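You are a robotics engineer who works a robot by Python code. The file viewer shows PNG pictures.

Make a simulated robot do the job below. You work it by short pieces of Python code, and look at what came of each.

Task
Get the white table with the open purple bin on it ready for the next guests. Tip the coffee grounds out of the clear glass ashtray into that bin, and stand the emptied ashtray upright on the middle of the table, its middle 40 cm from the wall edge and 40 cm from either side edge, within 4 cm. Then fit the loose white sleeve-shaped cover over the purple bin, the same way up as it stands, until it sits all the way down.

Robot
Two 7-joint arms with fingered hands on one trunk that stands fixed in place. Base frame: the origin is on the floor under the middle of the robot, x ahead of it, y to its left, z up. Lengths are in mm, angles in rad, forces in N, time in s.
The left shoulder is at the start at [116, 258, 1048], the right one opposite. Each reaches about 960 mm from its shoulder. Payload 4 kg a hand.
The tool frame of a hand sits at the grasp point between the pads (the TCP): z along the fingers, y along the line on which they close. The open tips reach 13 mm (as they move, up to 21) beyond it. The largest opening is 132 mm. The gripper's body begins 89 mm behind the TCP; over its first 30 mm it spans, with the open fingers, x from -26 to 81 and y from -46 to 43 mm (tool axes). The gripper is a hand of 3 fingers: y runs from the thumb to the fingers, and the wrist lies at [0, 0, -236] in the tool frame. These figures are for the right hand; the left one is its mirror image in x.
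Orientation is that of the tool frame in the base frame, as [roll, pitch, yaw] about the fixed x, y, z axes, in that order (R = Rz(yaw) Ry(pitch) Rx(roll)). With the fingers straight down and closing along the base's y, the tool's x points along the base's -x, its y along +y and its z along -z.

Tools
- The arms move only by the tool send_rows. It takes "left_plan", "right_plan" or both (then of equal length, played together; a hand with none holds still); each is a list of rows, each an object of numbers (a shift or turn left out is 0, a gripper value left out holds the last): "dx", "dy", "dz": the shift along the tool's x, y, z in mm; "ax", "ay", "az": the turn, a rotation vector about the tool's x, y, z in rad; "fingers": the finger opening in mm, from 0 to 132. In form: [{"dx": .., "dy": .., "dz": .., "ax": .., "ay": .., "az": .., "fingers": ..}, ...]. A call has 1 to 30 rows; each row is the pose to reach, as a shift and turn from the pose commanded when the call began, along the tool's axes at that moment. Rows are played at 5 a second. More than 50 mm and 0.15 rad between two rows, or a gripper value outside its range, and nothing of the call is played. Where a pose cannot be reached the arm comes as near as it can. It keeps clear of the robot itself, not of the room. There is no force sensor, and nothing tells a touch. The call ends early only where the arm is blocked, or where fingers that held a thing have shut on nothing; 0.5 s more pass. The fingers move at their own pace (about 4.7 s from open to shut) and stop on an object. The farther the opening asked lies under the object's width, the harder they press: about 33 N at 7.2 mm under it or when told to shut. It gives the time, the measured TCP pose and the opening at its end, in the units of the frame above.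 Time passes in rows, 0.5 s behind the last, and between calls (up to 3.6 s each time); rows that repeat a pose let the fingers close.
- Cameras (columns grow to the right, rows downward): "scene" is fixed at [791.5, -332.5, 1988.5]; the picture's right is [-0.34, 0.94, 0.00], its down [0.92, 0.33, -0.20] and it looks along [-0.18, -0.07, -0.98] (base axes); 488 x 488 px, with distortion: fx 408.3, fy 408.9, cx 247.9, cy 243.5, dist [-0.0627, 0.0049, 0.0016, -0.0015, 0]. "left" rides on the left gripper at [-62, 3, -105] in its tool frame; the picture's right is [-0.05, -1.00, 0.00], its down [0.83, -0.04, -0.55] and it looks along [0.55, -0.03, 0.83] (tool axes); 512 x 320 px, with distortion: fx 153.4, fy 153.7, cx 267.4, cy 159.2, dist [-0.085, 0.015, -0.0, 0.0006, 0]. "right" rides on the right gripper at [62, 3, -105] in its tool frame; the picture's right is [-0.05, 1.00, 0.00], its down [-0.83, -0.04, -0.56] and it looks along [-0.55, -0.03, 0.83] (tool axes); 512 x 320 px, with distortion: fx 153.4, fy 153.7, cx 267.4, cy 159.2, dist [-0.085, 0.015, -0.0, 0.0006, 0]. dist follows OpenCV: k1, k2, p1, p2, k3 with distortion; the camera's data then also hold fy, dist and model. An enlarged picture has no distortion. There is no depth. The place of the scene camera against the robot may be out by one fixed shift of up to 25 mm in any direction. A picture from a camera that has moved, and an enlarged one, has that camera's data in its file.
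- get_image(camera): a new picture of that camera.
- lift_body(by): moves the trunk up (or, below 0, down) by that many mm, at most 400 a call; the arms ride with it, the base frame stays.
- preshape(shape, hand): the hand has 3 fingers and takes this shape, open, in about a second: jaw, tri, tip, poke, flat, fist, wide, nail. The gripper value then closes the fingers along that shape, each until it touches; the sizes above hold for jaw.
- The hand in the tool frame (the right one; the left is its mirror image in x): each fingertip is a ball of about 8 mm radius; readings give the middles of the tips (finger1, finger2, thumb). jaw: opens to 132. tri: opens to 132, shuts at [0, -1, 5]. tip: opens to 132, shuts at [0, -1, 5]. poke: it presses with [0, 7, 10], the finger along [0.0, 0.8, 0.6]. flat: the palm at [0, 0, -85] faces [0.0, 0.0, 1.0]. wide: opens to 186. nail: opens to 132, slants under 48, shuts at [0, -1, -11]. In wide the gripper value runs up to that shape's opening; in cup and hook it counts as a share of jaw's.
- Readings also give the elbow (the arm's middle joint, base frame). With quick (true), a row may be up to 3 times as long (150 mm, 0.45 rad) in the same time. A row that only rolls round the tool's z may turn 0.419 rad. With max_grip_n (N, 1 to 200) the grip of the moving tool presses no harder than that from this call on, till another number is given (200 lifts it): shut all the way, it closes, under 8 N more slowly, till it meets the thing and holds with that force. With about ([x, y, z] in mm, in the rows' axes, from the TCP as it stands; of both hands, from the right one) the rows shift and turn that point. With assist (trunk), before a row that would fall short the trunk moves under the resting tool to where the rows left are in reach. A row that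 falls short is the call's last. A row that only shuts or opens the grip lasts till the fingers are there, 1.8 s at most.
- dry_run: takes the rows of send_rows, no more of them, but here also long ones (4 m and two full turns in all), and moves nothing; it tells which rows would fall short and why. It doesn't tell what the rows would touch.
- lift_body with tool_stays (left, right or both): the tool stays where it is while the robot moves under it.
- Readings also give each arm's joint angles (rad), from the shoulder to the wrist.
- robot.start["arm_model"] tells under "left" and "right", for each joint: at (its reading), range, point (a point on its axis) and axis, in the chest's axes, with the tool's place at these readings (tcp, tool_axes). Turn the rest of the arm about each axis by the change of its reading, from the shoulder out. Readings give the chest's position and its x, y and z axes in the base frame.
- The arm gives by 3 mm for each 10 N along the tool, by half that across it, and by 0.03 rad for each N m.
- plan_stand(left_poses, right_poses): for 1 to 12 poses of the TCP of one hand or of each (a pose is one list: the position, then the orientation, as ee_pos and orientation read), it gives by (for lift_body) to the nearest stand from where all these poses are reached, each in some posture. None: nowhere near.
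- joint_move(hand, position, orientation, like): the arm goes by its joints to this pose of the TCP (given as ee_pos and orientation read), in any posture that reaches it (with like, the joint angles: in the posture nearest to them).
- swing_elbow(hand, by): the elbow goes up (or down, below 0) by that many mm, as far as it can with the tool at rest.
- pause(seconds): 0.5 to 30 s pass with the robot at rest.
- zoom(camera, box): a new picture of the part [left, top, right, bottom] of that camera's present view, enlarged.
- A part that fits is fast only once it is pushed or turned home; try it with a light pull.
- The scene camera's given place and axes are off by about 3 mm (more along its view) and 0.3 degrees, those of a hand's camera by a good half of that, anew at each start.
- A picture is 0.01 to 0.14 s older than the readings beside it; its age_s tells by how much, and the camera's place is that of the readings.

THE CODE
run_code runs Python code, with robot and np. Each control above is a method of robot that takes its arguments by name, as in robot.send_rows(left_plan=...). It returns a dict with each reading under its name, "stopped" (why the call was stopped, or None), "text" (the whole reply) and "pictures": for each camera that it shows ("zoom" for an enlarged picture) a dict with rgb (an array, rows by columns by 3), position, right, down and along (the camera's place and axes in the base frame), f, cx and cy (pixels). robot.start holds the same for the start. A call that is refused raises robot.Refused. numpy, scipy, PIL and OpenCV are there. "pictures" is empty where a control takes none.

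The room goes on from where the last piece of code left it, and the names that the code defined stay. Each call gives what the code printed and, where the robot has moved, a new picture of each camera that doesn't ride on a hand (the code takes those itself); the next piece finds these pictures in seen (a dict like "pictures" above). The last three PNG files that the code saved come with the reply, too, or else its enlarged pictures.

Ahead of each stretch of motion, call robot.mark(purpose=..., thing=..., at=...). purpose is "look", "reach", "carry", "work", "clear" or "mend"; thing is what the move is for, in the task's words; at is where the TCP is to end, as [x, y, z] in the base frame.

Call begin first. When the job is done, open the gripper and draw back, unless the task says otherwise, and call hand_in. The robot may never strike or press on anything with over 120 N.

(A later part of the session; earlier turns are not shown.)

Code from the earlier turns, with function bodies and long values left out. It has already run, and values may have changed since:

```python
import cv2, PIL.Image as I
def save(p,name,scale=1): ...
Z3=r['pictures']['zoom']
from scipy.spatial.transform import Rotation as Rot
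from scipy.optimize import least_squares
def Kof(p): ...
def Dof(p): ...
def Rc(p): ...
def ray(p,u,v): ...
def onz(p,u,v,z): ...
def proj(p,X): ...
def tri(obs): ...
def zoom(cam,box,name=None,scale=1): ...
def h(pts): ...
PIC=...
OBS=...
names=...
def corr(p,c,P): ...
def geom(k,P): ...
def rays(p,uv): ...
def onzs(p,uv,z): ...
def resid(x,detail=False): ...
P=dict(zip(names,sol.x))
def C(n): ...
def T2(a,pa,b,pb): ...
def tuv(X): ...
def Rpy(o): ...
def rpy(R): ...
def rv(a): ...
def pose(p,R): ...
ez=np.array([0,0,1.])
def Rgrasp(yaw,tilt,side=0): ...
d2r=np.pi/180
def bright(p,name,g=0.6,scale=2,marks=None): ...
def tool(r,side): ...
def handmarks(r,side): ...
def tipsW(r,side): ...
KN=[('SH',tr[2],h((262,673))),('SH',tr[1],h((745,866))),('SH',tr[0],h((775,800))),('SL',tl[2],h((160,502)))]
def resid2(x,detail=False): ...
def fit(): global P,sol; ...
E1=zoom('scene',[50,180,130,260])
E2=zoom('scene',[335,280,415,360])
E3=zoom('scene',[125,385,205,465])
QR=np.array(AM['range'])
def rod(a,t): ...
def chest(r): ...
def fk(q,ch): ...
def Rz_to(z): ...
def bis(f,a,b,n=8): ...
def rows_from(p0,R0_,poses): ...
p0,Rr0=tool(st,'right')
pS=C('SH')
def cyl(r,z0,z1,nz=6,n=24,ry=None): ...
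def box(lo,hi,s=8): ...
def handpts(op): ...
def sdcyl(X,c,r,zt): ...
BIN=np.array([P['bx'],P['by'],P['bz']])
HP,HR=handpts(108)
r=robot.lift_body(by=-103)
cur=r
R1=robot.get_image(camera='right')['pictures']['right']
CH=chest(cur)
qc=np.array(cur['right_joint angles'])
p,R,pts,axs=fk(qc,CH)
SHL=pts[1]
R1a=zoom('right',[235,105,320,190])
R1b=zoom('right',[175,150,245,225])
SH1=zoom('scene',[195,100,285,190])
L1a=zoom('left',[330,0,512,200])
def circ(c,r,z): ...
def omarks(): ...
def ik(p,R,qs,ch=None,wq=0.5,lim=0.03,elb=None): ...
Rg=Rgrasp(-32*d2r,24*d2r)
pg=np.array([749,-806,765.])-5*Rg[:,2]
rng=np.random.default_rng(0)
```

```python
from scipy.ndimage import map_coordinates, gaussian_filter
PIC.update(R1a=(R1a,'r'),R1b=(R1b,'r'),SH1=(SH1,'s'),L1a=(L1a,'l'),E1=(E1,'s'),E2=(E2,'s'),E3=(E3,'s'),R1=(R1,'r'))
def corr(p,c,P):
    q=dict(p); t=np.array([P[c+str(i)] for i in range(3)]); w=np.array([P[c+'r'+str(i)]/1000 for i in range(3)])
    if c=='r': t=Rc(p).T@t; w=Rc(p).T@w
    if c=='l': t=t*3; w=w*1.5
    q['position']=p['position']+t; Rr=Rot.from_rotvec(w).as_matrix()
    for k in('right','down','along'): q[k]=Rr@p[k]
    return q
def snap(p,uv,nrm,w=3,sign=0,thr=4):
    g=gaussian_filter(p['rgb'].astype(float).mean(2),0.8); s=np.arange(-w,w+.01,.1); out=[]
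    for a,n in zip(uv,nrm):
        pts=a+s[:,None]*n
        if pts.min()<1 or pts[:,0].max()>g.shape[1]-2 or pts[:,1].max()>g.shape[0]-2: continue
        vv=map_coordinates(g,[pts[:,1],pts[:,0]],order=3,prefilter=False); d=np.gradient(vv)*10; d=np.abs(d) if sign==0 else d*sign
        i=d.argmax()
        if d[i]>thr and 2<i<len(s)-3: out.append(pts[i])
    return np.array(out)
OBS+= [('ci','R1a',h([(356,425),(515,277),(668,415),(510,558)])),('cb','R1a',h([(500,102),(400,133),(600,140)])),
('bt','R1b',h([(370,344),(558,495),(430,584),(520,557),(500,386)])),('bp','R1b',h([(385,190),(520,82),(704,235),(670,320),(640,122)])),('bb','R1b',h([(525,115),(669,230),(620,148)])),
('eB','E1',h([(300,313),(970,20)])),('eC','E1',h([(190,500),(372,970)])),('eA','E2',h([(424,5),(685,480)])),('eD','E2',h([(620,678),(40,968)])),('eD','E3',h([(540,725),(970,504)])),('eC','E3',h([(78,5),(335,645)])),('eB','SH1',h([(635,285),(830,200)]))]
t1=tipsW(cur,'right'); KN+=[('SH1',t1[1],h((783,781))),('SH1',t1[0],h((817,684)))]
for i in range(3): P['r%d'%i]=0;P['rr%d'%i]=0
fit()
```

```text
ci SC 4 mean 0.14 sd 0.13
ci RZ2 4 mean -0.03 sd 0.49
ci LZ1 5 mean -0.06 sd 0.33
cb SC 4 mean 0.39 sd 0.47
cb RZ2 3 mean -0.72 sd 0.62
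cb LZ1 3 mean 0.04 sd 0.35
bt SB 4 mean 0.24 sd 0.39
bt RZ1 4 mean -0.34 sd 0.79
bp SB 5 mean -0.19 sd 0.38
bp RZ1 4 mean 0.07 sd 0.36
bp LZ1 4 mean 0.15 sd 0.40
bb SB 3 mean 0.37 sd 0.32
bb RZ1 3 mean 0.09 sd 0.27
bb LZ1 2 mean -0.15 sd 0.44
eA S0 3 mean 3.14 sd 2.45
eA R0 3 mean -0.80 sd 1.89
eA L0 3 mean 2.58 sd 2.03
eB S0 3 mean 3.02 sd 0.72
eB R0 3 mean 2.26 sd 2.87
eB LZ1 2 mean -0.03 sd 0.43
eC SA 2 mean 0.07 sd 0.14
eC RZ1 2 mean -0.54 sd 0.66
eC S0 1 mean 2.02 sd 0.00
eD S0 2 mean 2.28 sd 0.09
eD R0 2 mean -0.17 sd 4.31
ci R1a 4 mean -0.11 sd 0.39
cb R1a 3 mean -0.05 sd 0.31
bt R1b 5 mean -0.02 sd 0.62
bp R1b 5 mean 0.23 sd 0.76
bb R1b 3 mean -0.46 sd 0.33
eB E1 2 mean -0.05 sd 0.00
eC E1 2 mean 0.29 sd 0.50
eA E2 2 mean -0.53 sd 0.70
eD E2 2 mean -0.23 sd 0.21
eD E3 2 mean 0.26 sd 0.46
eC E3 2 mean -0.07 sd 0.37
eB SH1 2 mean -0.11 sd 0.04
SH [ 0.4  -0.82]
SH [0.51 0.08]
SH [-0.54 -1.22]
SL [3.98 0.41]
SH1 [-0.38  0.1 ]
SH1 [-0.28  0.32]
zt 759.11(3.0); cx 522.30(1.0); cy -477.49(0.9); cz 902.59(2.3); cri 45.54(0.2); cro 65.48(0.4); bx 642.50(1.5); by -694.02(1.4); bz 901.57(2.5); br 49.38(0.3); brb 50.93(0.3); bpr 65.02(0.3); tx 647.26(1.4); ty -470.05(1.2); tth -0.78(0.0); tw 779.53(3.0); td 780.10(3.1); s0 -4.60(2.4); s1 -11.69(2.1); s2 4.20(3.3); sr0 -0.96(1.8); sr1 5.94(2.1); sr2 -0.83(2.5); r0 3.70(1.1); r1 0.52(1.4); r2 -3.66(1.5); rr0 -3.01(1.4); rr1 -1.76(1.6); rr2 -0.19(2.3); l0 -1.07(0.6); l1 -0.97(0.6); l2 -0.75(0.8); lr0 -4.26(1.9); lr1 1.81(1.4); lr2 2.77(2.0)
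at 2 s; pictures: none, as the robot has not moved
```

```python
from scipy.interpolate import PchipInterpolator, CubicSpline
from scipy.spatial.transform import RotationSpline, Slerp
def path(wps,vmax=40,wmax=0.13,ease=3,n=None):
    ps=np.array([w[0] for w in wps]);Rs=Rot.from_matrix(np.array([w[1] for w in wps]))
    seg=np.maximum(np.linalg.norm(np.diff(ps,axis=0),axis=1)/vmax,(Rs[1:]*Rs[:-1].inv()).magnitude()/wmax);t=np.r_[0,np.cumsum(np.maximum(seg,1e-3))]
    fp=PchipInterpolator(t,ps);fr=Slerp(t,Rs)
    tt=np.linspace(0,t[-1],600);pp=fp(tt);rr=fr(tt)
    s=np.r_[0,np.cumsum(np.maximum(np.linalg.norm(np.diff(pp,axis=0),axis=1)/vmax,(rr[1:]*rr[:-1].inv()).magnitude()/wmax))]
    for N in range(1,200):
        w=np.array([min(1,(i+1)/(ease+1),(N-i)/(ease+1)) for i in range(N)])
        if w.sum()>=s[-1]: break
    ts=np.clip(np.interp(np.cumsum(w)/w.sum()*s[-1],s,tt),0,t[-1])
    return [(fp(x),fr(x).as_matrix()) for x in ts]
def dry(poses):
    p,R=tool(cur,'right'); return robot.dry_run(right_plan=rows_from(p,R,poses))['text']
def go(poses,**kw):
    global cur
    p,R=tool(cur,'right'); cur=robot.send_rows(right_plan=rows_from(p,R,poses),**kw)
    print('\n'.join(l for l in cur['text'].split('\n') if not l.startswith('left_'))); print('stopped',cur['stopped'])
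    p,R=tool(cur,'right'); print('err',p-poses[-1][0],1000*Rot.from_matrix(R@poses[-1][1].T).as_rotvec())
def Rz(a): return rv(ez*a)
def azv(a): return np.array([np.cos(a*d2r),np.sin(a*d2r),0])
# ashtray frame: origin bottom middle
ZT=754;A0=np.array([749,-806,ZT]);RA0=Rz(-34*d2r)
Rg=Rgrasp(-34*d2r,24*d2r);pg=A0+14*ez-5*Rg[:,2]
GR=RA0.T@Rg;Gp=RA0.T@(pg-A0)
def hand_of(A,RA): return A+RA@Gp,RA@GR
LIP=np.array([42,-42,26.])
def pourpose(hz,phi,lip):
    hv=azv(hz);RA=rv(np.cross(ez,hv)*phi*d2r)@Rz((hz+45)*d2r);return np.array(lip)-RA@LIP,RA
BIN=np.array([643,-695,900.])
pre=pg-130*Rg[:,2]
pc,Rcur=tool(cur,'right')
Rmid=Slerp([0,1],Rot.from_matrix([Rcur,Rg]))
reach=path([(pc,Rcur),(np.array([600,-665,1040.]),Rmid(.72).as_matrix()),(pg-205*Rg[:,2],Rg),(pre,Rg)],vmax=35,wmax=.135);print(len(reach))
seq=reach[3::4]+[(pre,Rg),(pg,Rg),hand_of(A0+[-25,5,90],RA0),hand_of(A0+[-45,12,170],Rz(-45*d2r))]
for hz,phi,off,dz in((-110,8,30,45),(-140,25,5,25),(-145,50,-5,12),(-145,80,-10,10),(-145,110,-10,12),(-145,135,-10,25)):
    seq.append(hand_of(*pourpose(hz,phi,BIN+azv(hz)*off+dz*ez)))
seq.append(hand_of(*pourpose(-145,60,BIN+40*ez)))
seq+= [hand_of(np.array([650,-500,930.]),Rz(-100*d2r)),hand_of(np.array([660,-470,ZT]),Rz(-100*d2r))]
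q=qc.copy()
for p,R in seq:
    q,e=ik(p,R,q);pts=fk(q,CH)[2];print(p.round(),q,round(e,1),'L',np.linalg.norm(p-236*R[:,2]-SHL).round(),pts[3].round(),pts[5].round())
print(dry(seq))
```

```text
25
[ 449. -519. 1080.] [ 0.82  2.54 -0.18  1.41 -0.79  1.98  0.96] 3.4 L 560.0 [ 129. -455. 1183.] [ 479. -498. 1312.]
[ 499. -563. 1072.] [ 0.69  2.49 -0.09  1.29 -0.95  1.9   0.42] 0.0 L 579.0 [ 166. -466. 1178.] [ 517. -511. 1302.]
[ 550. -613. 1058.] [ 0.6   2.41 -0.03  1.2  -1.07  1.76 -0.12] 0.0 L 595.0 [ 192. -484. 1163.] [ 542. -542. 1283.]
[ 604. -669. 1038.] [ 0.49  2.31  0.04  1.06 -1.12  1.6  -0.69] 0.0 L 620.0 [ 219. -507. 1138.] [ 563. -595. 1259.]
[ 662. -742.  985.] [ 0.25  2.19  0.14  0.82 -1.06  1.42 -1.36] 0.0 L 660.0 [ 264. -531. 1093.] [ 590. -681. 1201.]
[ 701. -774.  899.] [ 0.01  2.13  0.21  0.72 -0.97  1.27 -1.59] 0.0 L 674.0 [ 298. -542. 1053.] [ 622. -720. 1115.]
[ 703. -775.  891.] [-0.01  2.12  0.21  0.72 -0.96  1.26 -1.59] 0.0 L 674.0 [ 299. -543. 1050.] [ 624. -721. 1107.]
[ 747. -805.  773.] [-0.5   2.15  0.34  0.47 -0.7   1.1  -1.72] 0.0 L 701.0 [ 360. -536.  983.] [ 668. -751.  988.]
[ 722. -800.  863.] [-0.25  2.16  0.27  0.52 -0.81  1.24 -1.7 ] 0.0 L 696.0 [ 336. -536. 1025.] [ 643. -746. 1078.]
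[ 703. -793.  943.] [-0.14  2.24  0.21  0.46 -0.87  1.37 -1.51] 0.0 L 700.0 [ 337. -519. 1058.] [ 635. -725. 1158.]
[ 652. -665.  946.] [ 0.39  2.27 -0.04  1.14 -1.01  1.38 -0.76] 0.0 L 608.0 [ 241. -518. 1120.] [ 601. -607. 1169.]
[ 683. -660.  944.] [ 0.29  2.28 -0.03  1.04 -0.84  1.34 -0.26] 0.0 L 630.0 [ 262. -516. 1114.] [ 617. -627. 1168.]
[ 683. -665.  954.] [ 0.61  2.02 -0.11  1.17 -0.82  1.17 -0.15] 0.0 L 607.0 [ 198. -564. 1056.] [ 544. -679. 1145.]
[ 665. -678.  969.] [ 1.27  1.94 -0.79  1.36 -0.38  0.87 -0.4 ] 0.0 L 582.0 [ 126. -582. 1000.] [ 462. -737. 1073.]
[ 639. -696.  972.] [ 1.79  1.96 -1.41  1.57  0.33  0.73 -0.98] 0.0 L 568.0 [  83. -583.  945.] [ 415. -770.  962.]
[ 619. -710.  973.] [ 2.04  1.94 -1.73  1.66  0.9   0.88 -1.41] 0.0 L 566.0 [  82. -585.  911.] [ 416. -769.  869.]
[ 672. -673.  989.] [ 0.5   2.54 -0.76  1.37  0.37  0.96 -0.77] 0.0 L 609.0 [ 209. -469. 1175.] [ 508. -705. 1156.]
[ 650. -498.  949.] [ 0.22  2.54  0.18  1.32 -1.04  1.64  0.17] 0.0 L 571.0 [ 295. -446. 1168.] [ 667. -403. 1164.]
[ 660. -468.  773.] [ 0.01  2.5   0.17  1.54 -1.11  1.33  0.43] 0.0 L 519.0 [ 341. -457. 1132.] [ 677. -373.  988.]
every row is in reach
right fingertips at the last pose, as now bent (base frame): [[587.0, -468.0, 770.0], [590.0, -446.0, 760.0], [735.0, -482.0, 766.0]]
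at 2 s; pictures: scene
```

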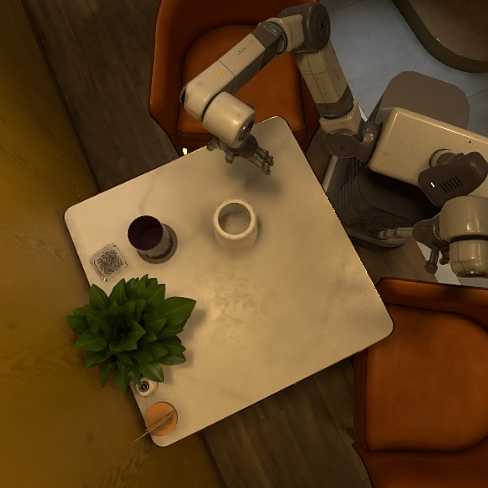

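```python
reach=[(p,R,114.) for p,R in reach]
t=dry(reach);print(t)
if t.startswith('every'):
    robot.mark(purpose='reach',thing='clear glass ashtray',at=[float(x) for x in pg])
    go(reach); cur2=cur
    R2=robot.get_image(camera='right')['pictures']['right']; PIC['R2']=(R2,'r'); bright(C('R2'),'a.png',1,marks=omarks())
    c=proj(R2,A0+12*ez)[0];print(c)
    R2a=zoom('right',[int(c[0]-68),int(c[1]-43),int(c[0]+68),int(c[1]+43)]);bright(R2a,'b.png',.8)
```

```text
every row is in reach
right fingertips at the last pose, as now bent (base frame): [[675.0, -844.0, 889.0], [657.0, -831.0, 879.0], [749.0, -714.0, 885.0]]
clock: 8.0
right_ee_pos: [706.5, -775.6, 887.3]
right_orientation: [3.139, -0.418, -0.591]
right_opening: 113.9
right_shape: jaw
right_fingertips: [[12.2, 65.4, 4.6], [-11.4, 65.3, 4.6], [-0.1, -65.9, 4.2]]
right_joint angles: [0.017, 2.101, 0.255, 0.744, -1.031, 1.272, -1.564]
right_elbow: [294.6, -544.3, 1046.8]
right joints allow a turn about the tool's z of: [4.712, -1.396]
trunk travel left (down, up): [0.0, 461.0]
chest position: [149.2, -1.9, 925.9]
chest axes: [[0.8553, 0.0013, -0.5182], [0.0, 1.0, 0.0025], [0.5182, -0.0021, 0.8553]]
stopped None
err [ 3.02 -0.3  -4.03] [-1.47  2.05  1.36]
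[269.2  105.91]
at 8 s; pictures: scene, a.png, b.png
```

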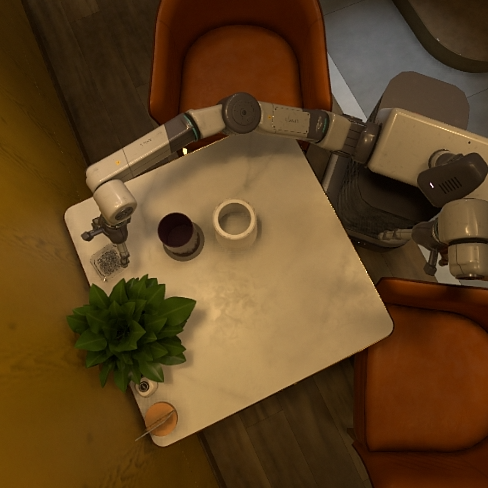

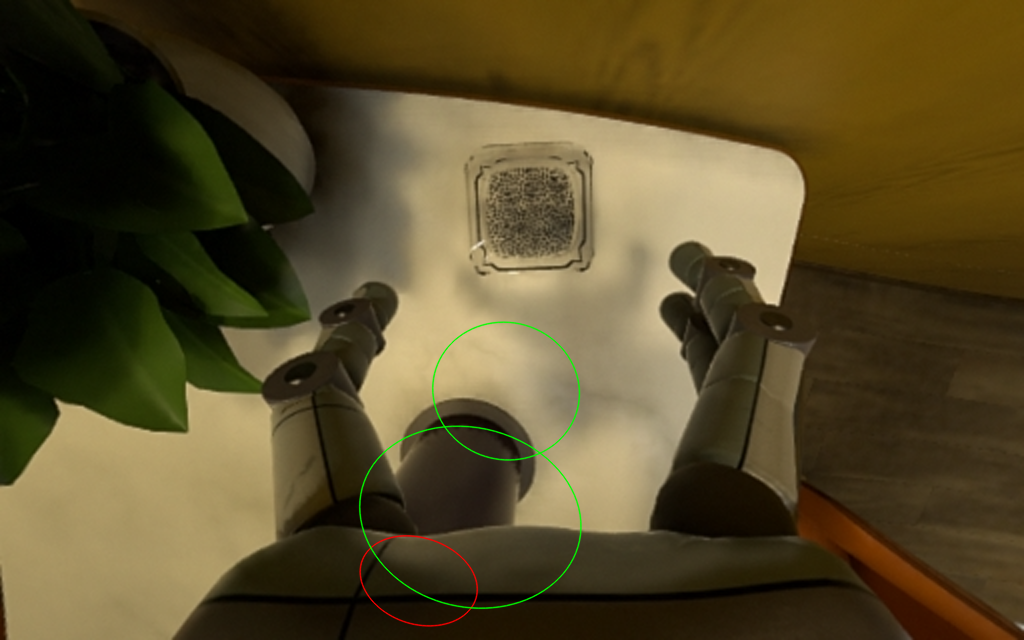

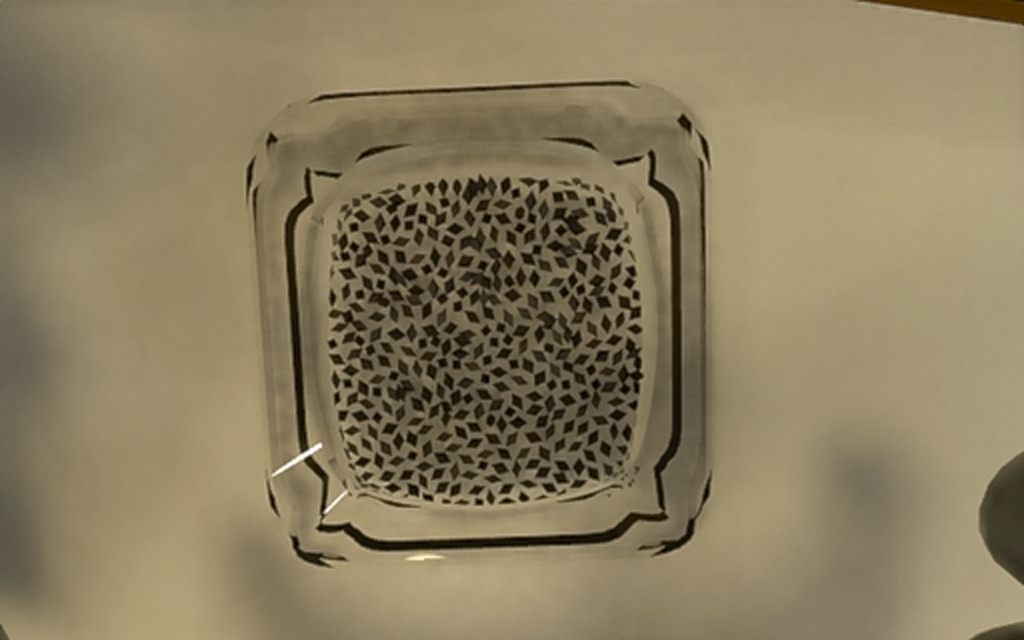

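```python
HP,HR=handpts(125)
print('clearance on path',[round(float((sdcyl(p+HP@R.T,BIN,50,BIN[2])-HR).min())) for p,R,_ in reach])
S2=robot.get_image(camera='scene')['pictures']['scene']
SB2=zoom('scene',[140,195,220,275]);PIC['SB2']=(SB2,'s');bright(SB2,'a.png',.8)
Z3b=zoom('scene',[40,80,420,460]);
d=np.abs(Z3b['rgb'].astype(int)-Z3['rgb']).clip(0,63).astype(np.uint8)*4
I.fromarray(np.hstack([Z3b['rgb'],d])).resize((1464,732)).save('b.png')
R2b=zoom('right',[180,185,290,275]);bright(R2b,'c.png',.8)
```

```text
clearance on path [261, 253, 242, 228, 214, 202, 191, 181, 173, 166, 159, 154, 148, 143, 137, 129, 116, 102, 90, 76, 58, 42, 38, 34, 33]
at 8 s; pictures: a.png, b.png, c.png
```

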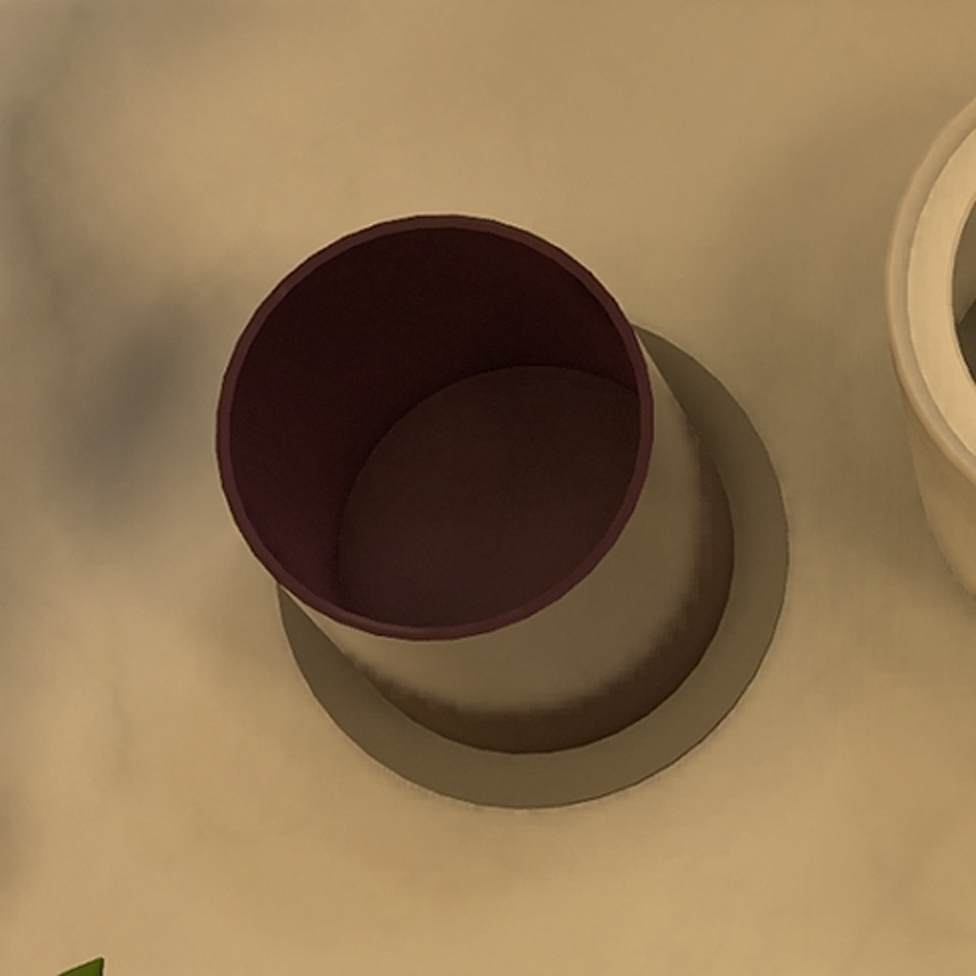

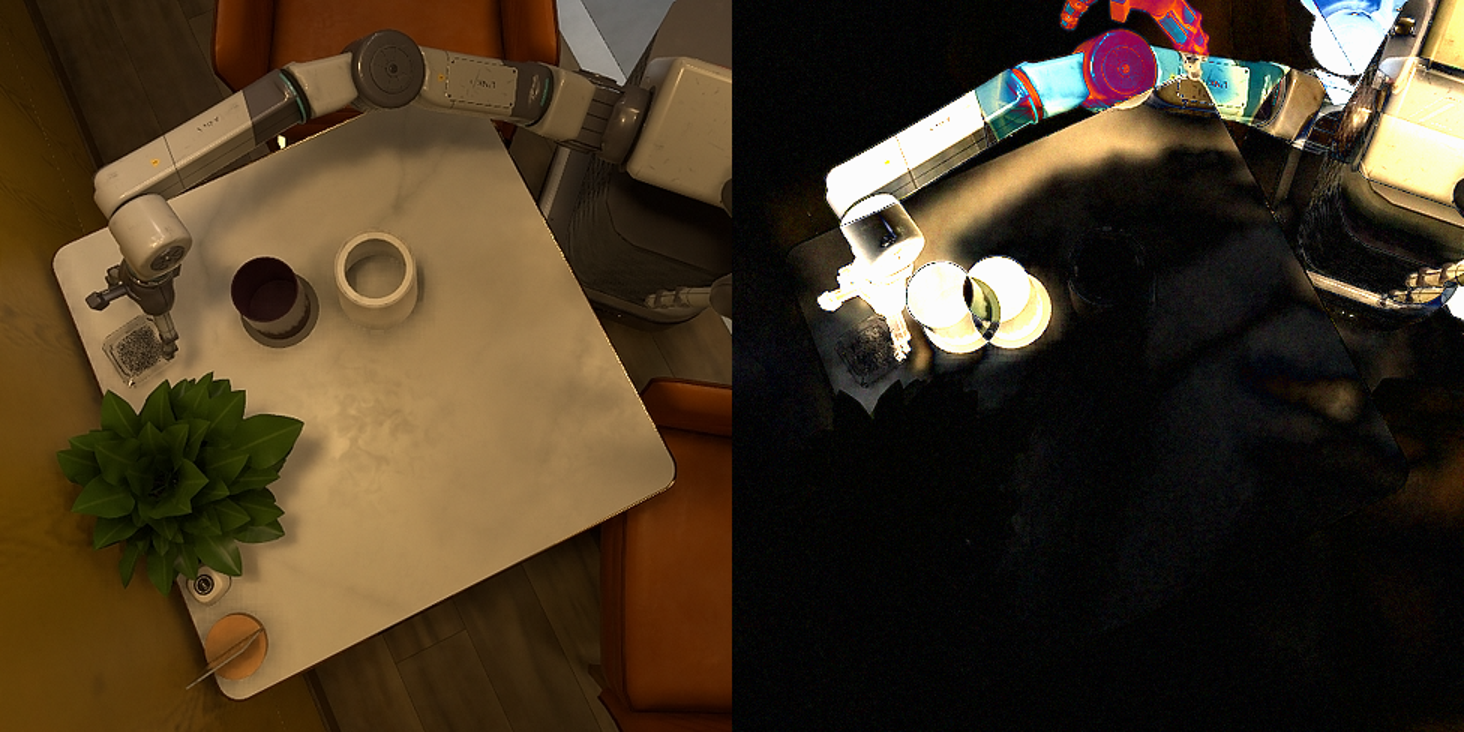

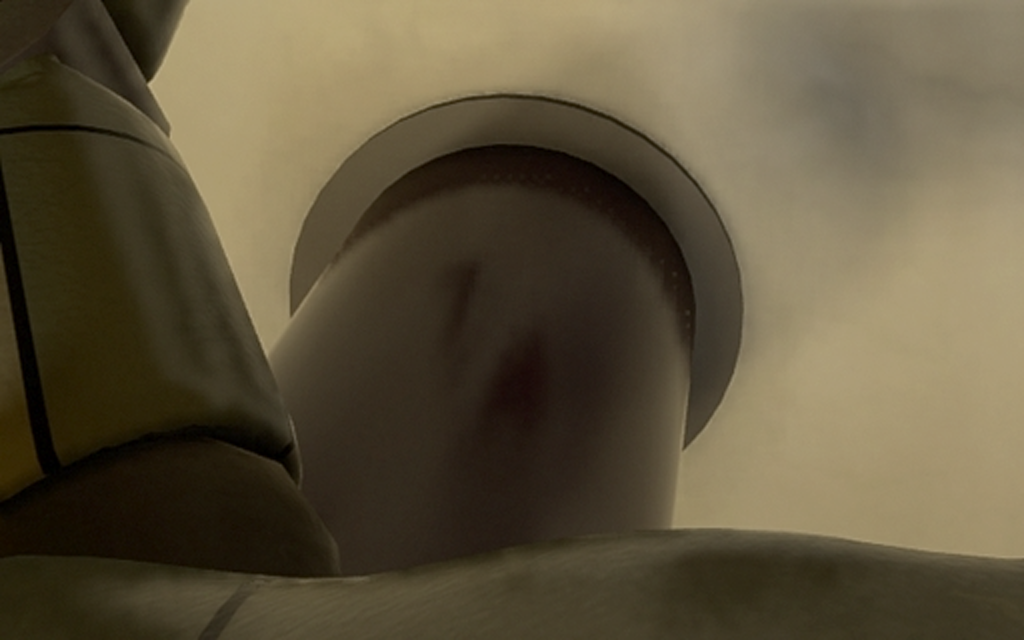

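```python
R2c=zoom('right',[290,45,420,160]);PIC.update(R2a=(R2a,'r'),R2b=(R2b,'r'),R2c=(R2c,'r'));bright(R2c,'a.png',.8)
R2d=zoom('right',[170,30,310,100]);PIC.update(R2d=(R2d,'r'));bright(R2d,'b.png',.8)
SH2=zoom('scene',[70,200,155,285]);PIC['SH2']=(SH2,'s');bright(C('SH2'),'c.png',marks=handmarks(cur,'right'))
```

```text
at 8 s; pictures: a.png, b.png, c.png
```

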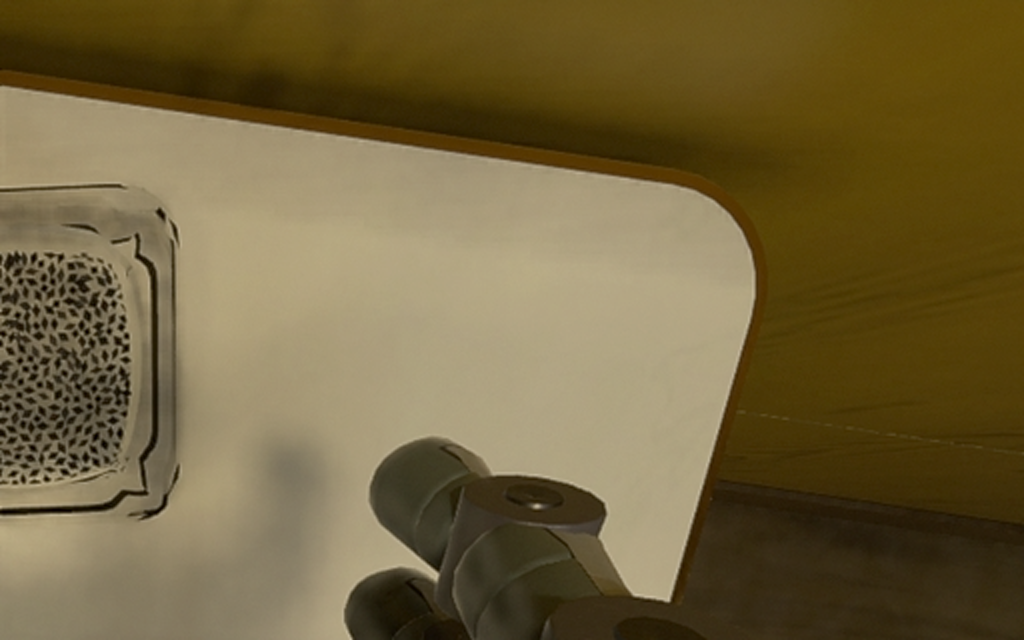

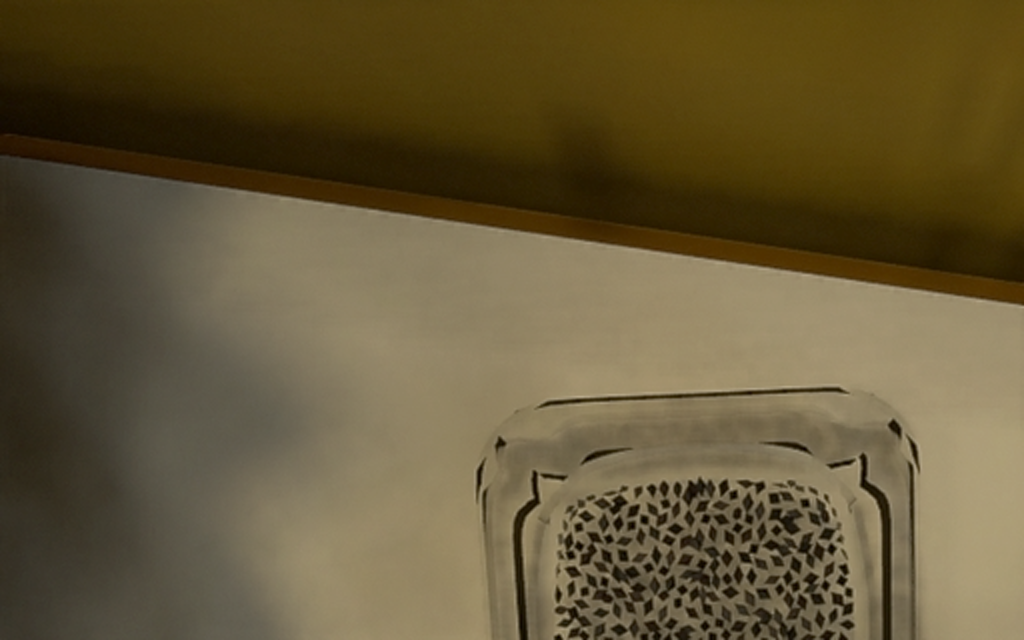

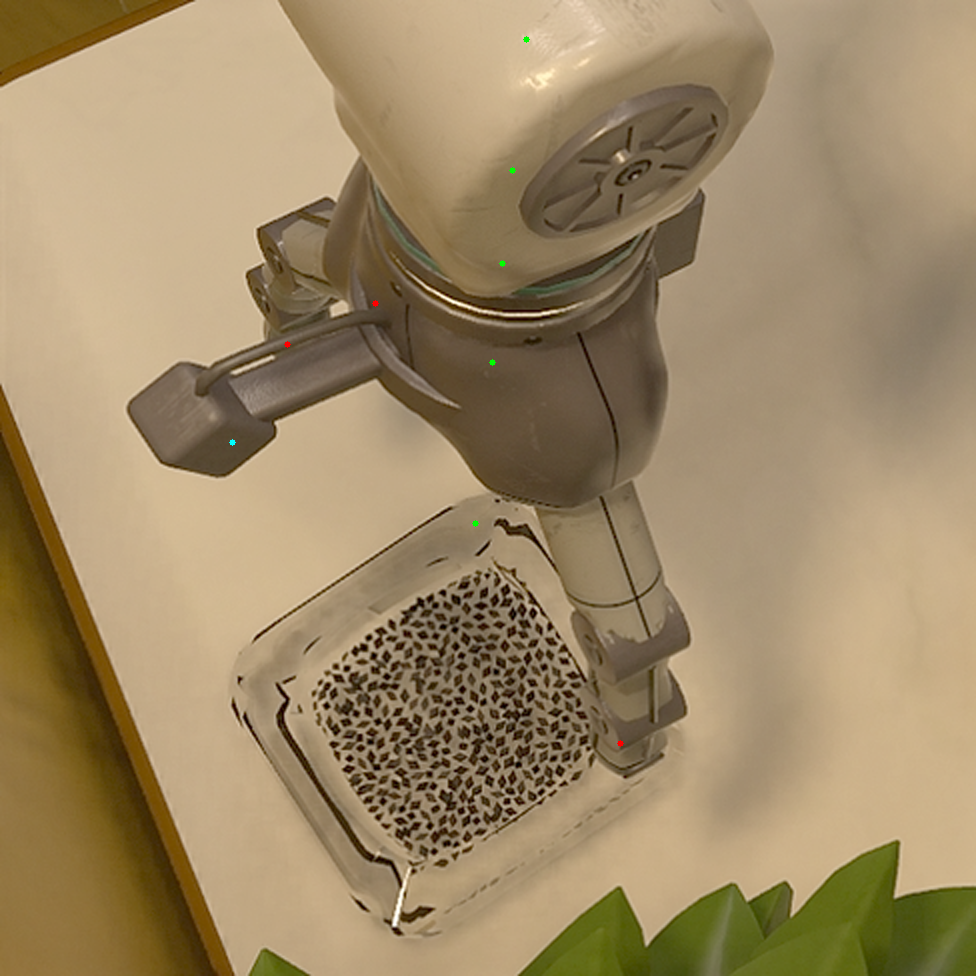

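```python
names+=['nx','ny'];P['nx']=608;P['ny']=-615
geom0=geom
def geom(k,P):
    if k[0]=='n': return geom0('b'+k[1],dict(P,bx=P['nx'],by=P['ny']))
    return geom0(k,P)
OBS=[o for o in OBS if o[1] not in ('S0',)]
OBS+=[('nt','SB2',h([(217,430),(440,214),(654,420),(425,640)])),('np','SB2',h([(789,550),(520,808),(650,330),(325,712),(715,730)])),('nb','SB2',h([(734,550),(525,753),(672,695)])),
('np','R2b',h([(290,300),(505,94),(744,300),(700,433),(345,160),(680,163)])),('nb','R2b',h([(505,145),(695,310),(370,205)])),
('eC','R2c',h([(5,87),(350,136),(660,181)])),('eB','R2c',h([(750,320),(672,595)])),('eC','R2d',h([(100,169),(500,228),(1018,304)]))]
t2=tipsW(cur2,'right');KN+=[('SH2',t2[2],h((625,745))),('R2c',t2[0],h((422,488))),('R2',t2[2],h((377,302))),('R2',t2[1],h((679,311)))]
fit()
a=-34*d2r;n1=azv(-34);n2=azv(56)
for z in (P['zt'],P['zt']+12,P['zt']+25):
    X=onzs(C('R2a'),h([(320,95),(630,81),(252,220),(270,470),(706,180),(710,470),(380,562),(600,558),(486,340)]),z)
    print(round(z),np.c_[(X-A0)@n1,(X-A0)@n2].T.round(1))
    X=onzs(C('SA'),h([(195,386),(472,200),(180,510),(330,748),(605,252),(733,455),(470,778),(745,597),(620,255),(765,490)]),z)
    print('  SA',np.c_[(X-A0)@n1,(X-A0)@n2].T.round(1))
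```

```text
ci SC 4 mean 0.05 sd 0.17
ci RZ2 4 mean -0.08 sd 0.69
ci LZ1 5 mean -0.06 sd 0.24
cb SC 4 mean 0.32 sd 0.55
cb RZ2 3 mean -0.80 sd 0.59
cb LZ1 3 mean -0.02 sd 0.36
bt SB 4 mean 0.18 sd 0.19
bt RZ1 4 mean -0.34 sd 0.99
bp SB 5 mean -0.40 sd 0.52
bp RZ1 4 mean -0.10 sd 0.54
bp LZ1 4 mean 0.00 sd 0.47
bb SB 3 mean 0.30 sd 0.40
bb RZ1 3 mean 0.02 sd 0.21
bb LZ1 2 mean -0.23 sd 0.40
eA R0 3 mean 0.07 sd 1.92
eA L0 3 mean 3.17 sd 1.80
eB R0 3 mean 2.81 sd 2.52
eB LZ1 2 mean -0.03 sd 0.28
eC SA 2 mean 0.06 sd 0.17
eC RZ1 2 mean -0.89 sd 1.01
eD R0 2 mean 0.11 sd 5.35
ci R1a 4 mean 0.05 sd 0.22
cb R1a 3 mean 0.18 sd 0.20
bt R1b 5 mean -0.14 sd 0.54
bp R1b 5 mean 0.03 sd 1.09
bb R1b 3 mean -0.98 sd 0.59
eB E1 2 mean 0.21 sd 0.02
eC E1 2 mean 0.19 sd 0.56
eA E2 2 mean -0.48 sd 0.76
eD E2 2 mean -0.20 sd 0.20
eD E3 2 mean 0.35 sd 0.47
eC E3 2 mean 0.25 sd 0.31
eB SH1 2 mean 0.04 sd 0.05
nt SB2 4 mean 0.10 sd 0.09
np SB2 5 mean 0.06 sd 0.16
nb SB2 3 mean 0.22 sd 0.14
np R2b 6 mean 0.37 sd 0.27
nb R2b 3 mean 0.09 sd 0.23
eC R2c 3 mean -0.06 sd 0.14
eB R2c 2 mean -0.48 sd 0.30
eC R2d 3 mean -0.00 sd 0.14
SH [ 0.91 -0.77]
SH [0.47 0.38]
SH [-0.55 -0.86]
SL [2.42 0.57]
SH1 [-0.6  -0.33]
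SH1 [-0.47 -0.04]
SH2 [-0.95 -2.79]
R2c [ 0.77 -0.41]
R2 [ 0.53 -0.14]
R2 [-0.11 -0.56]
zt 751.74(1.4); cx 522.30(0.3); cy -477.09(0.3); cz 897.87(1.2); cri 45.92(0.2); cro 65.97(0.3); bx 643.94(0.3); by -695.68(0.4); bz 896.22(1.2); br 49.77(0.2); brb 51.68(0.2); bpr 65.87(0.2); tx 648.43(0.5); ty -469.19(0.4); tth -0.78(0.0); tw 785.48(1.4); td 786.70(1.4); s0 -5.32(1.8); s1 -11.67(1.7); s2 7.62(1.5); sr0 0.54(1.3); sr1 3.88(1.5); sr2 1.47(1.8); r0 4.07(0.6); r1 -0.92(0.6); r2 -3.39(1.0); rr0 -1.33(1.0); rr1 -1.67(1.2); rr2 1.30(1.7); l0 -1.07(0.5); l1 -0.01(0.4); l2 -0.47(0.7); lr0 -1.20(1.4); lr1 1.40(1.3); lr2 2.85(1.7); nx 607.47(0.3); ny -620.09(0.3)
752 [[ 58.3  57.4  33.  -22.4  36.1 -27.3 -45.  -46.5   4.4]
 [ 36.8 -32.   54.2  54.8 -48.4 -48.5  30.2 -22.2   2.4]]
  SA [[ 37.1 -25.8  52.2  53.3 -41.2 -39.7  34.7 -26.6 -43.3 -41. ]
 [-54.  -53.6 -35.   21.2 -29.7  18.7  41.8  43.4 -27.5  28.1]]
764 [[ 53.8  52.9  29.7 -23.1  32.6 -27.8 -44.7 -46.1   2.4]
 [ 34.9 -30.7  51.5  52.1 -46.4 -46.4  28.6 -21.4   2.1]]
  SA [[ 34.6 -27.8  49.6  50.6 -43.  -41.5  32.2 -28.6 -45.  -42.8]
 [-49.6 -49.2 -30.8  24.8 -25.5  22.4  45.3  46.8 -23.3  31.7]]
777 [[ 48.9  48.1  26.1 -23.9  28.9 -28.4 -44.4 -45.7   0.2]
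 [ 32.8 -29.4  48.6  49.1 -44.2 -44.2  26.9 -20.5   1.8]]
  SA [[ 31.8 -29.9  46.6  47.7 -45.  -43.5  29.5 -30.7 -47.  -44.8]
 [-44.8 -44.4 -26.2  28.8 -21.   26.4  49.1  50.6 -18.8  35.6]]
at 8 s; pictures: none, as the robot has not moved
```

```python
ZT=751.7;A0=np.array([751.3,-804.7,ZT]);RA0=Rz(-34.7*d2r);BIN=np.array([P['nx'],P['ny'],P['bz']])
Rg=Rgrasp(-34.7*d2r,24*d2r);pg=A0+15.5*ez-4.6*Rg[:,2]
pc,Rcur=tool(cur,'right')
seg=path([(pc,Rcur),(pg,Rg)],vmax=18,ease=3);print(len(seg))
t=dry(seg);print(t)
if t.startswith('every'):
    robot.mark(purpose='reach',thing='clear glass ashtray',at=[float(x) for x in pg])
    go(seg); cur3=cur
    R3=robot.get_image(camera='right')['pictures']['right']; PIC['R3']=(R3,'r')
    def ashm(A,RA,hw=47,H=25): 
        sq=np.array([[1,1],[1,-1],[-1,-1],[-1,1],[1,1]])*hw; sq=np.vstack([np.linspace(sq[i],sq[i+1],8) for i in range(4)])
        return [(A+np.c_[sq,np.full(len(sq),z)]@RA.T,c,True) for z,c in((0,(0,0,255)),(H,(255,0,0)))]
    bright(C('R3'),'a.png',.8,marks=ashm(A0,RA0))
    R3a=zoom('right',[165,90,375,220]);PIC['R3a']=(R3a,'r');bright(C('R3a'),'b.png',.8,marks=ashm(A0,RA0)+handmarks(cur,'right')[:1])
    SH3=zoom('scene',[70,215,150,295]);PIC['SH3']=(SH3,'s');bright(C('SH3'),'c.png',marks=handmarks(cur,'right')+ashm(A0,RA0))
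```

```text
11
every row is in reach
right fingertips at the last pose, as now bent (base frame): [[723.0, -864.0, 773.0], [705.0, -851.0, 763.0], [788.0, -749.0, 769.0]]
clock: 11.2
right_ee_pos: [749.4, -803.2, 773.6]
right_orientation: [3.14, -0.413, -0.6]
right_opening: 113.9
right_shape: jaw
right_fingertips: [[12.2, 65.4, 4.6], [-11.4, 65.3, 4.6], [-0.1, -65.9, 4.2]]
right_joint angles: [-0.436, 2.131, 0.358, 0.527, -0.784, 1.105, -1.676]
right_elbow: [348.4, -540.2, 989.5]
right joints allow a turn about the tool's z of: [4.712, -1.222]
trunk travel left (down, up): [0.0, 461.0]
chest position: [149.5, -1.9, 925.9]
chest axes: [[0.8551, 0.0013, -0.5185], [0.0, 1.0, 0.0025], [0.5185, -0.0022, 0.8551]]
stopped None
err [-0.36  0.43  2.2 ] [2.13 5.67 4.99]
at 11 s; pictures: scene, a.png, b.png, c.png
```

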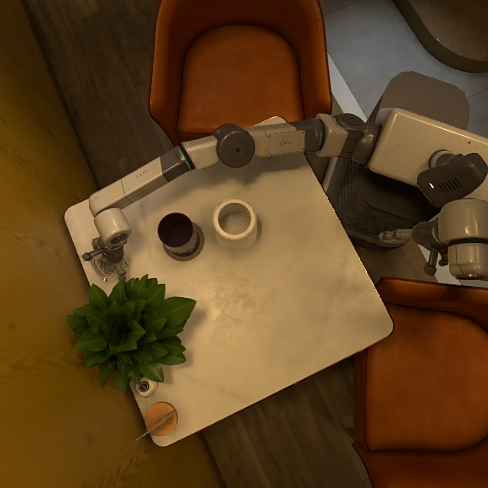

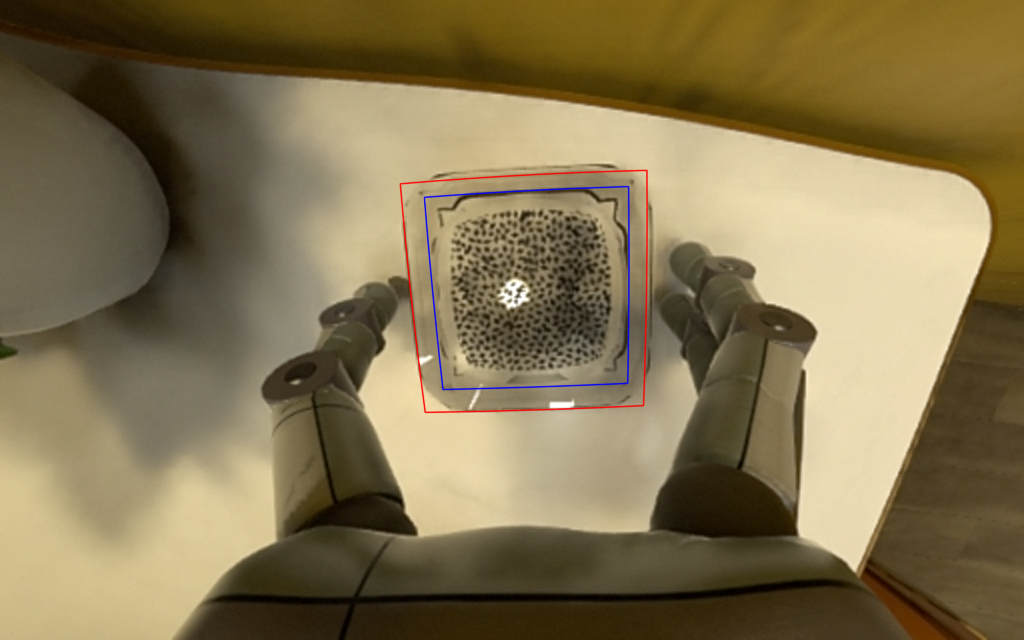

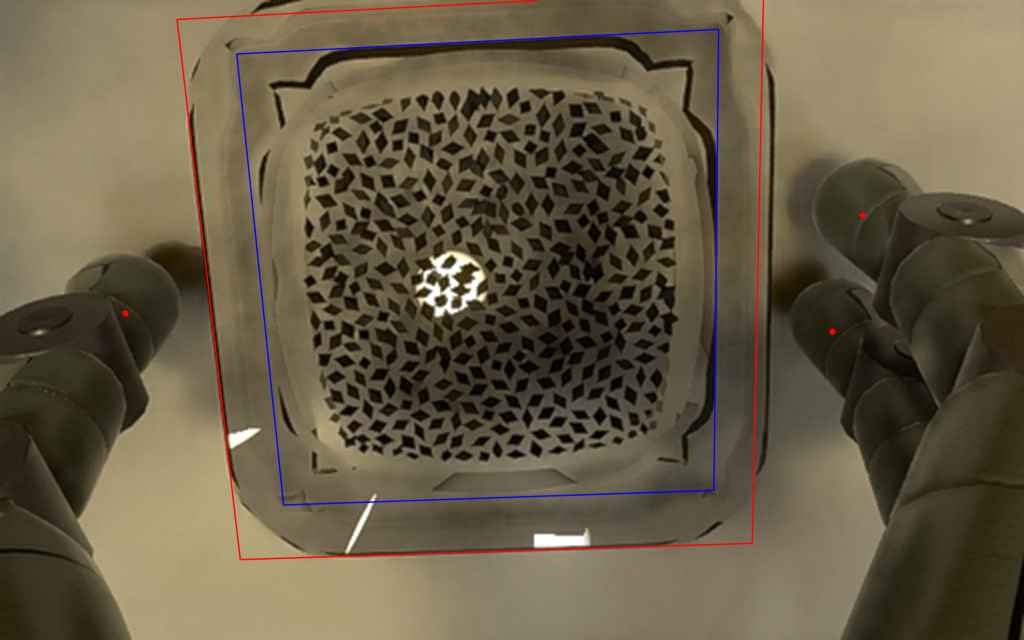

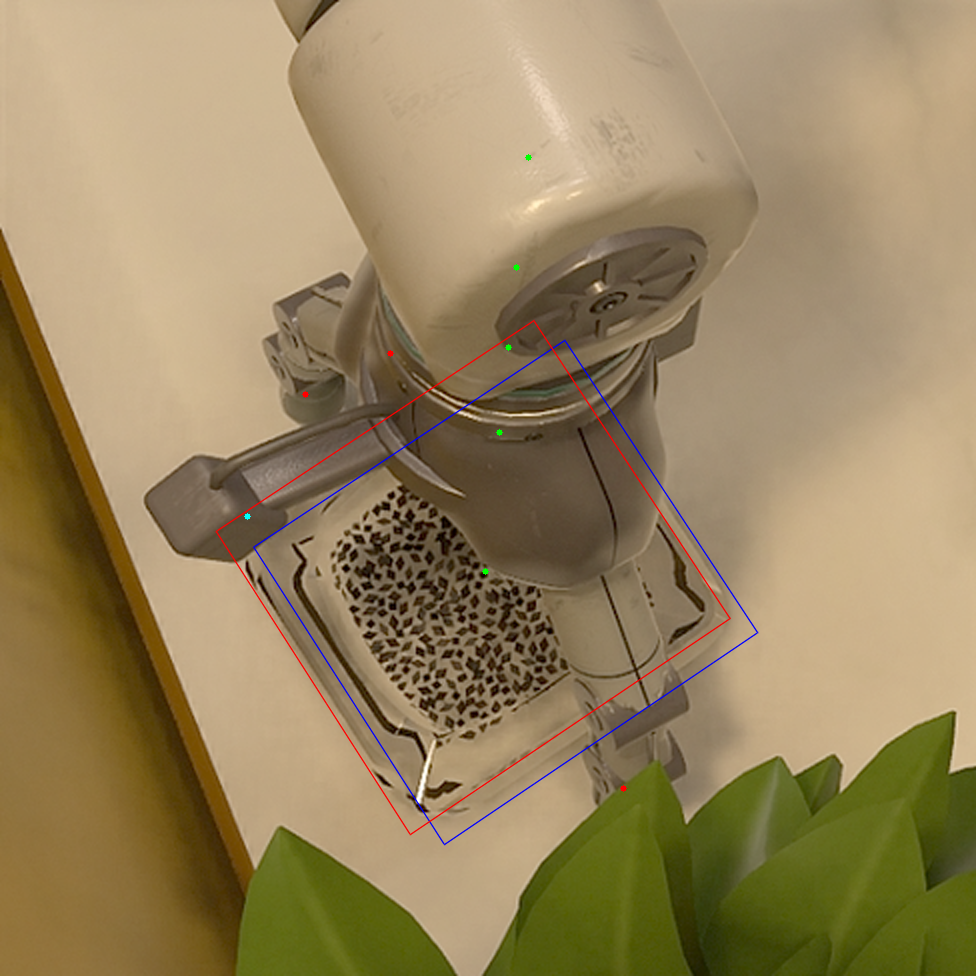

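```python
R3c=zoom('right',[330,50,512,300]);PIC['R3c']=(R3c,'r')
R3d=zoom('right',[185,60,345,220]);PIC['R3d']=(R3d,'r')
def edgeobs(k,pn,rng_,w=6,thr=5,n=60):
    g=geom(k,P);nn=g[1];tt=np.array([-nn[1],nn[0]]);c=np.array([P['tx'],P['ty']]);base=c+nn*(g[2]-nn@c)
    X=np.c_[base+np.linspace(*rng_,n)[:,None]*tt,np.full(n,g[3])];p=C(pn);X=X[(X-p['position'])@p['along']>30]
    uv=proj(p,X);d=proj(p,X+np.r_[tt,0])-uv;d/=np.linalg.norm(d,axis=1)[:,None];nr=np.c_[d[:,1],-d[:,0]]
    nr*=np.sign(((proj(p,X+np.r_[nn,0])-uv)*nr).sum(1))[:,None]
    return snap(p,uv,nr,w,-1,thr)
eb=edgeobs('eB','R3c',(-350,350));ec=edgeobs('eC','R3c',(-350,350));print(len(eb),len(ec))
for k,e in(('eB',eb),('eC',ec)):
    g=geom(k,P);print(k,(onzs(C('R3c'),e,P['zt'])[:,:2]@g[1]-g[2]).round(1))
# grain layer depth by image alignment
def ortho(p,z,c=A0,RA=RA0,half=28,res=.2):
    g=np.arange(-half,half,res);a,b=np.meshgrid(g,g);X=np.c_[a.ravel(),b.ravel(),np.zeros(a.size)]@RA.T+[c[0],c[1],z]
    uv=proj(p,X).reshape(len(g),len(g),2).astype(np.float32);return cv2.remap(p['rgb'],uv[...,0],uv[...,1],cv2.INTER_CUBIC)
def hp(a): a=a.astype(np.float32).mean(2);return (cv2.GaussianBlur(a,(0,0),2)/cv2.GaussianBlur(a,(0,0),15)-1).clip(-.6,.6)
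def align(pa,pb,z):
    a,b=hp(ortho(pa,z)),hp(ortho(pb,z));(dx,dy),_=cv2.phaseCorrelate(a,b);W=np.array([[1,0,dx],[0,1,dy]],np.float32)
    cc,W=cv2.findTransformECC(a,b,W,cv2.MOTION_AFFINE);cen=(W@[140,140,1]-140)*.2;return round(cc,2),round(float(np.sqrt(np.linalg.det(W[:,:2]))),4),cen
for z in (755,760,765):
    print(z,align(C('R2a'),C('R3a'),z),align(C('R2a'),C('SA'),z))
for z in (775,778,781):
    X=onzs(C('R3a'),h([(192,130),(230,460),(775,100),(769,450),(340,555),(640,550)]),z);print(z,((X-A0)@RA0)[:,:2].T.round(1))
    X=onzs(C('R2a'),h([(252,220),(270,470),(708,180),(711,470),(380,562),(600,558)]),z);print(z,((X-A0)@RA0)[:,:2].T.round(1))
print(tipsW(cur,'right'))
bright(R3d,'a.png',.8)
```

```text
17 19
eB [ 4.9  0.4  0.4  0.3  0.2  0.2  0.1  0.1  0.   0.  -0.1 -0.2 -0.1 -0.2
 -0.3 -0.3 -0.4]
eC [2.2 2.2 2.2 2.2 2.2 2.3 2.3 2.3 2.3 2.3 2.2 2.4 2.4 2.3 2.4 2.4 2.4 2.5
 2.5]
Traceback (most recent call last):
  File "code24", line 22, in <module>
    print(z,align(C('R2a'),C('R3a'),z),align(C('R2a'),C('SA'),z))
            ~~~~~^^^^^^^^^^^^^^^^^^^^^
  File "code24", line 20, in align
    cc,W=cv2.findTransformECC(a,b,W,cv2.MOTION_AFFINE);cen=(W@[140,140,1]-140)*.2;return round(cc,2),round(float(np.sqrt(np.linalg.det(W[:,:2]))),4),cen
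         ~~~~~~~~~~~~~~~~~~~~^^^^^^^^^^^^^^^^^^^^^^^^^
cv2.error: OpenCV(4.12.0) /io/opencv/modules/video/src/ecc.cpp:589: error: (-7:Iterations do not converge) The algorithm stopped before its convergence. The correlation is going to be minimized. Images may be uncorrelated or non-overlapped in function 'findTransformECC'
at 11 s; pictures: 277_zoom.png, 278_zoom.png
```

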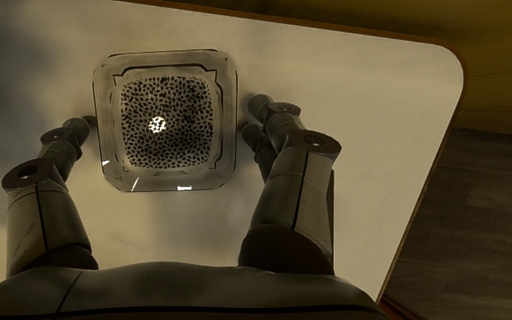

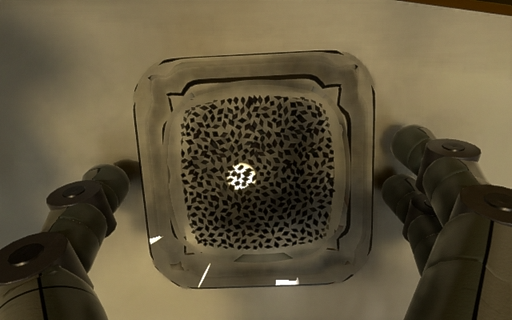

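```python
for z in (775,778,781,784):
    X=onzs(C('R3a'),h([(190,130),(228,460),(776,100),(770,450),(340,556),(640,551)]),z);Y=onzs(C('R3d'),[(170,58),(330,49.5)],z);print(z,((np.vstack([X,Y])-A0)@RA0)[:,:2].T.round(1))
    X=onzs(C('R2a'),h([(251,220),(269,470),(708,180),(711,470),(380,563),(600,558),(320,94),(630,80)]),z);print(z,((X-A0)@RA0)[:,:2].T.round(1))
print(tipsW(cur,'right'))
print(fk(np.array(cur['right_joint angles']),chest(cur))[0]-cur['right_ee_pos'],fk(np.array(cur2['right_joint angles']),chest(cur2))[0]-cur2['right_ee_pos'])
I.fromarray(np.hstack([ortho(C(n),762,half=55,res=.22) for n in('R2a','R3d','SA')])).save('a.png')
```

```text
775 [[ 29.9 -28.3  30.2 -30.1 -47.9 -48.8  49.9  49.9]
 [ 47.7  47.8 -50.  -50.5  28.8 -27.1  30.7 -32.1]]
775 [[ 24.9 -25.6  28.7 -29.  -46.1 -46.7  48.2  48.2]
 [ 47.1  47.  -46.9 -47.5  24.2 -23.5  31.3 -31.3]]
778 [[ 29.5 -27.3  29.8 -29.  -46.4 -47.2  49.   49. ]
 [ 46.4  46.5 -49.  -49.4  27.9 -26.6  29.8 -31.4]]
778 [[ 24.  -25.8  27.9 -29.1 -46.1 -46.6  47.1  47. ]
 [ 46.4  46.3 -46.4 -46.9  23.8 -23.3  30.8 -31. ]]
781 [[ 29.1 -26.3  29.3 -27.9 -44.9 -45.7  48.1  48.1]
 [ 45.   45.1 -47.9 -48.3  27.1 -26.   28.9 -30.8]]
781 [[ 23.2 -25.9  27.  -29.2 -46.  -46.5  46.   45.9]
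 [ 45.8  45.7 -45.9 -46.4  23.4 -23.1  30.3 -30.7]]
784 [[ 28.7 -25.3  28.9 -26.9 -43.3 -44.2  47.2  47.2]
 [ 43.7  43.8 -46.8 -47.2  26.2 -25.5  28.  -30.2]]
784 [[ 22.4 -26.1  26.1 -29.4 -45.9 -46.4  44.9  44.8]
 [ 45.1  45.  -45.4 -45.9  23.  -22.9  29.8 -30.4]]
[[ 723.18 -864.51  774.38]
 [ 705.4  -852.22  764.91]
 [ 787.96 -749.74  769.62]]
[-2.94  2.9   4.53] [-3.75  3.1   4.8 ]
at 11 s; pictures: a.png
```

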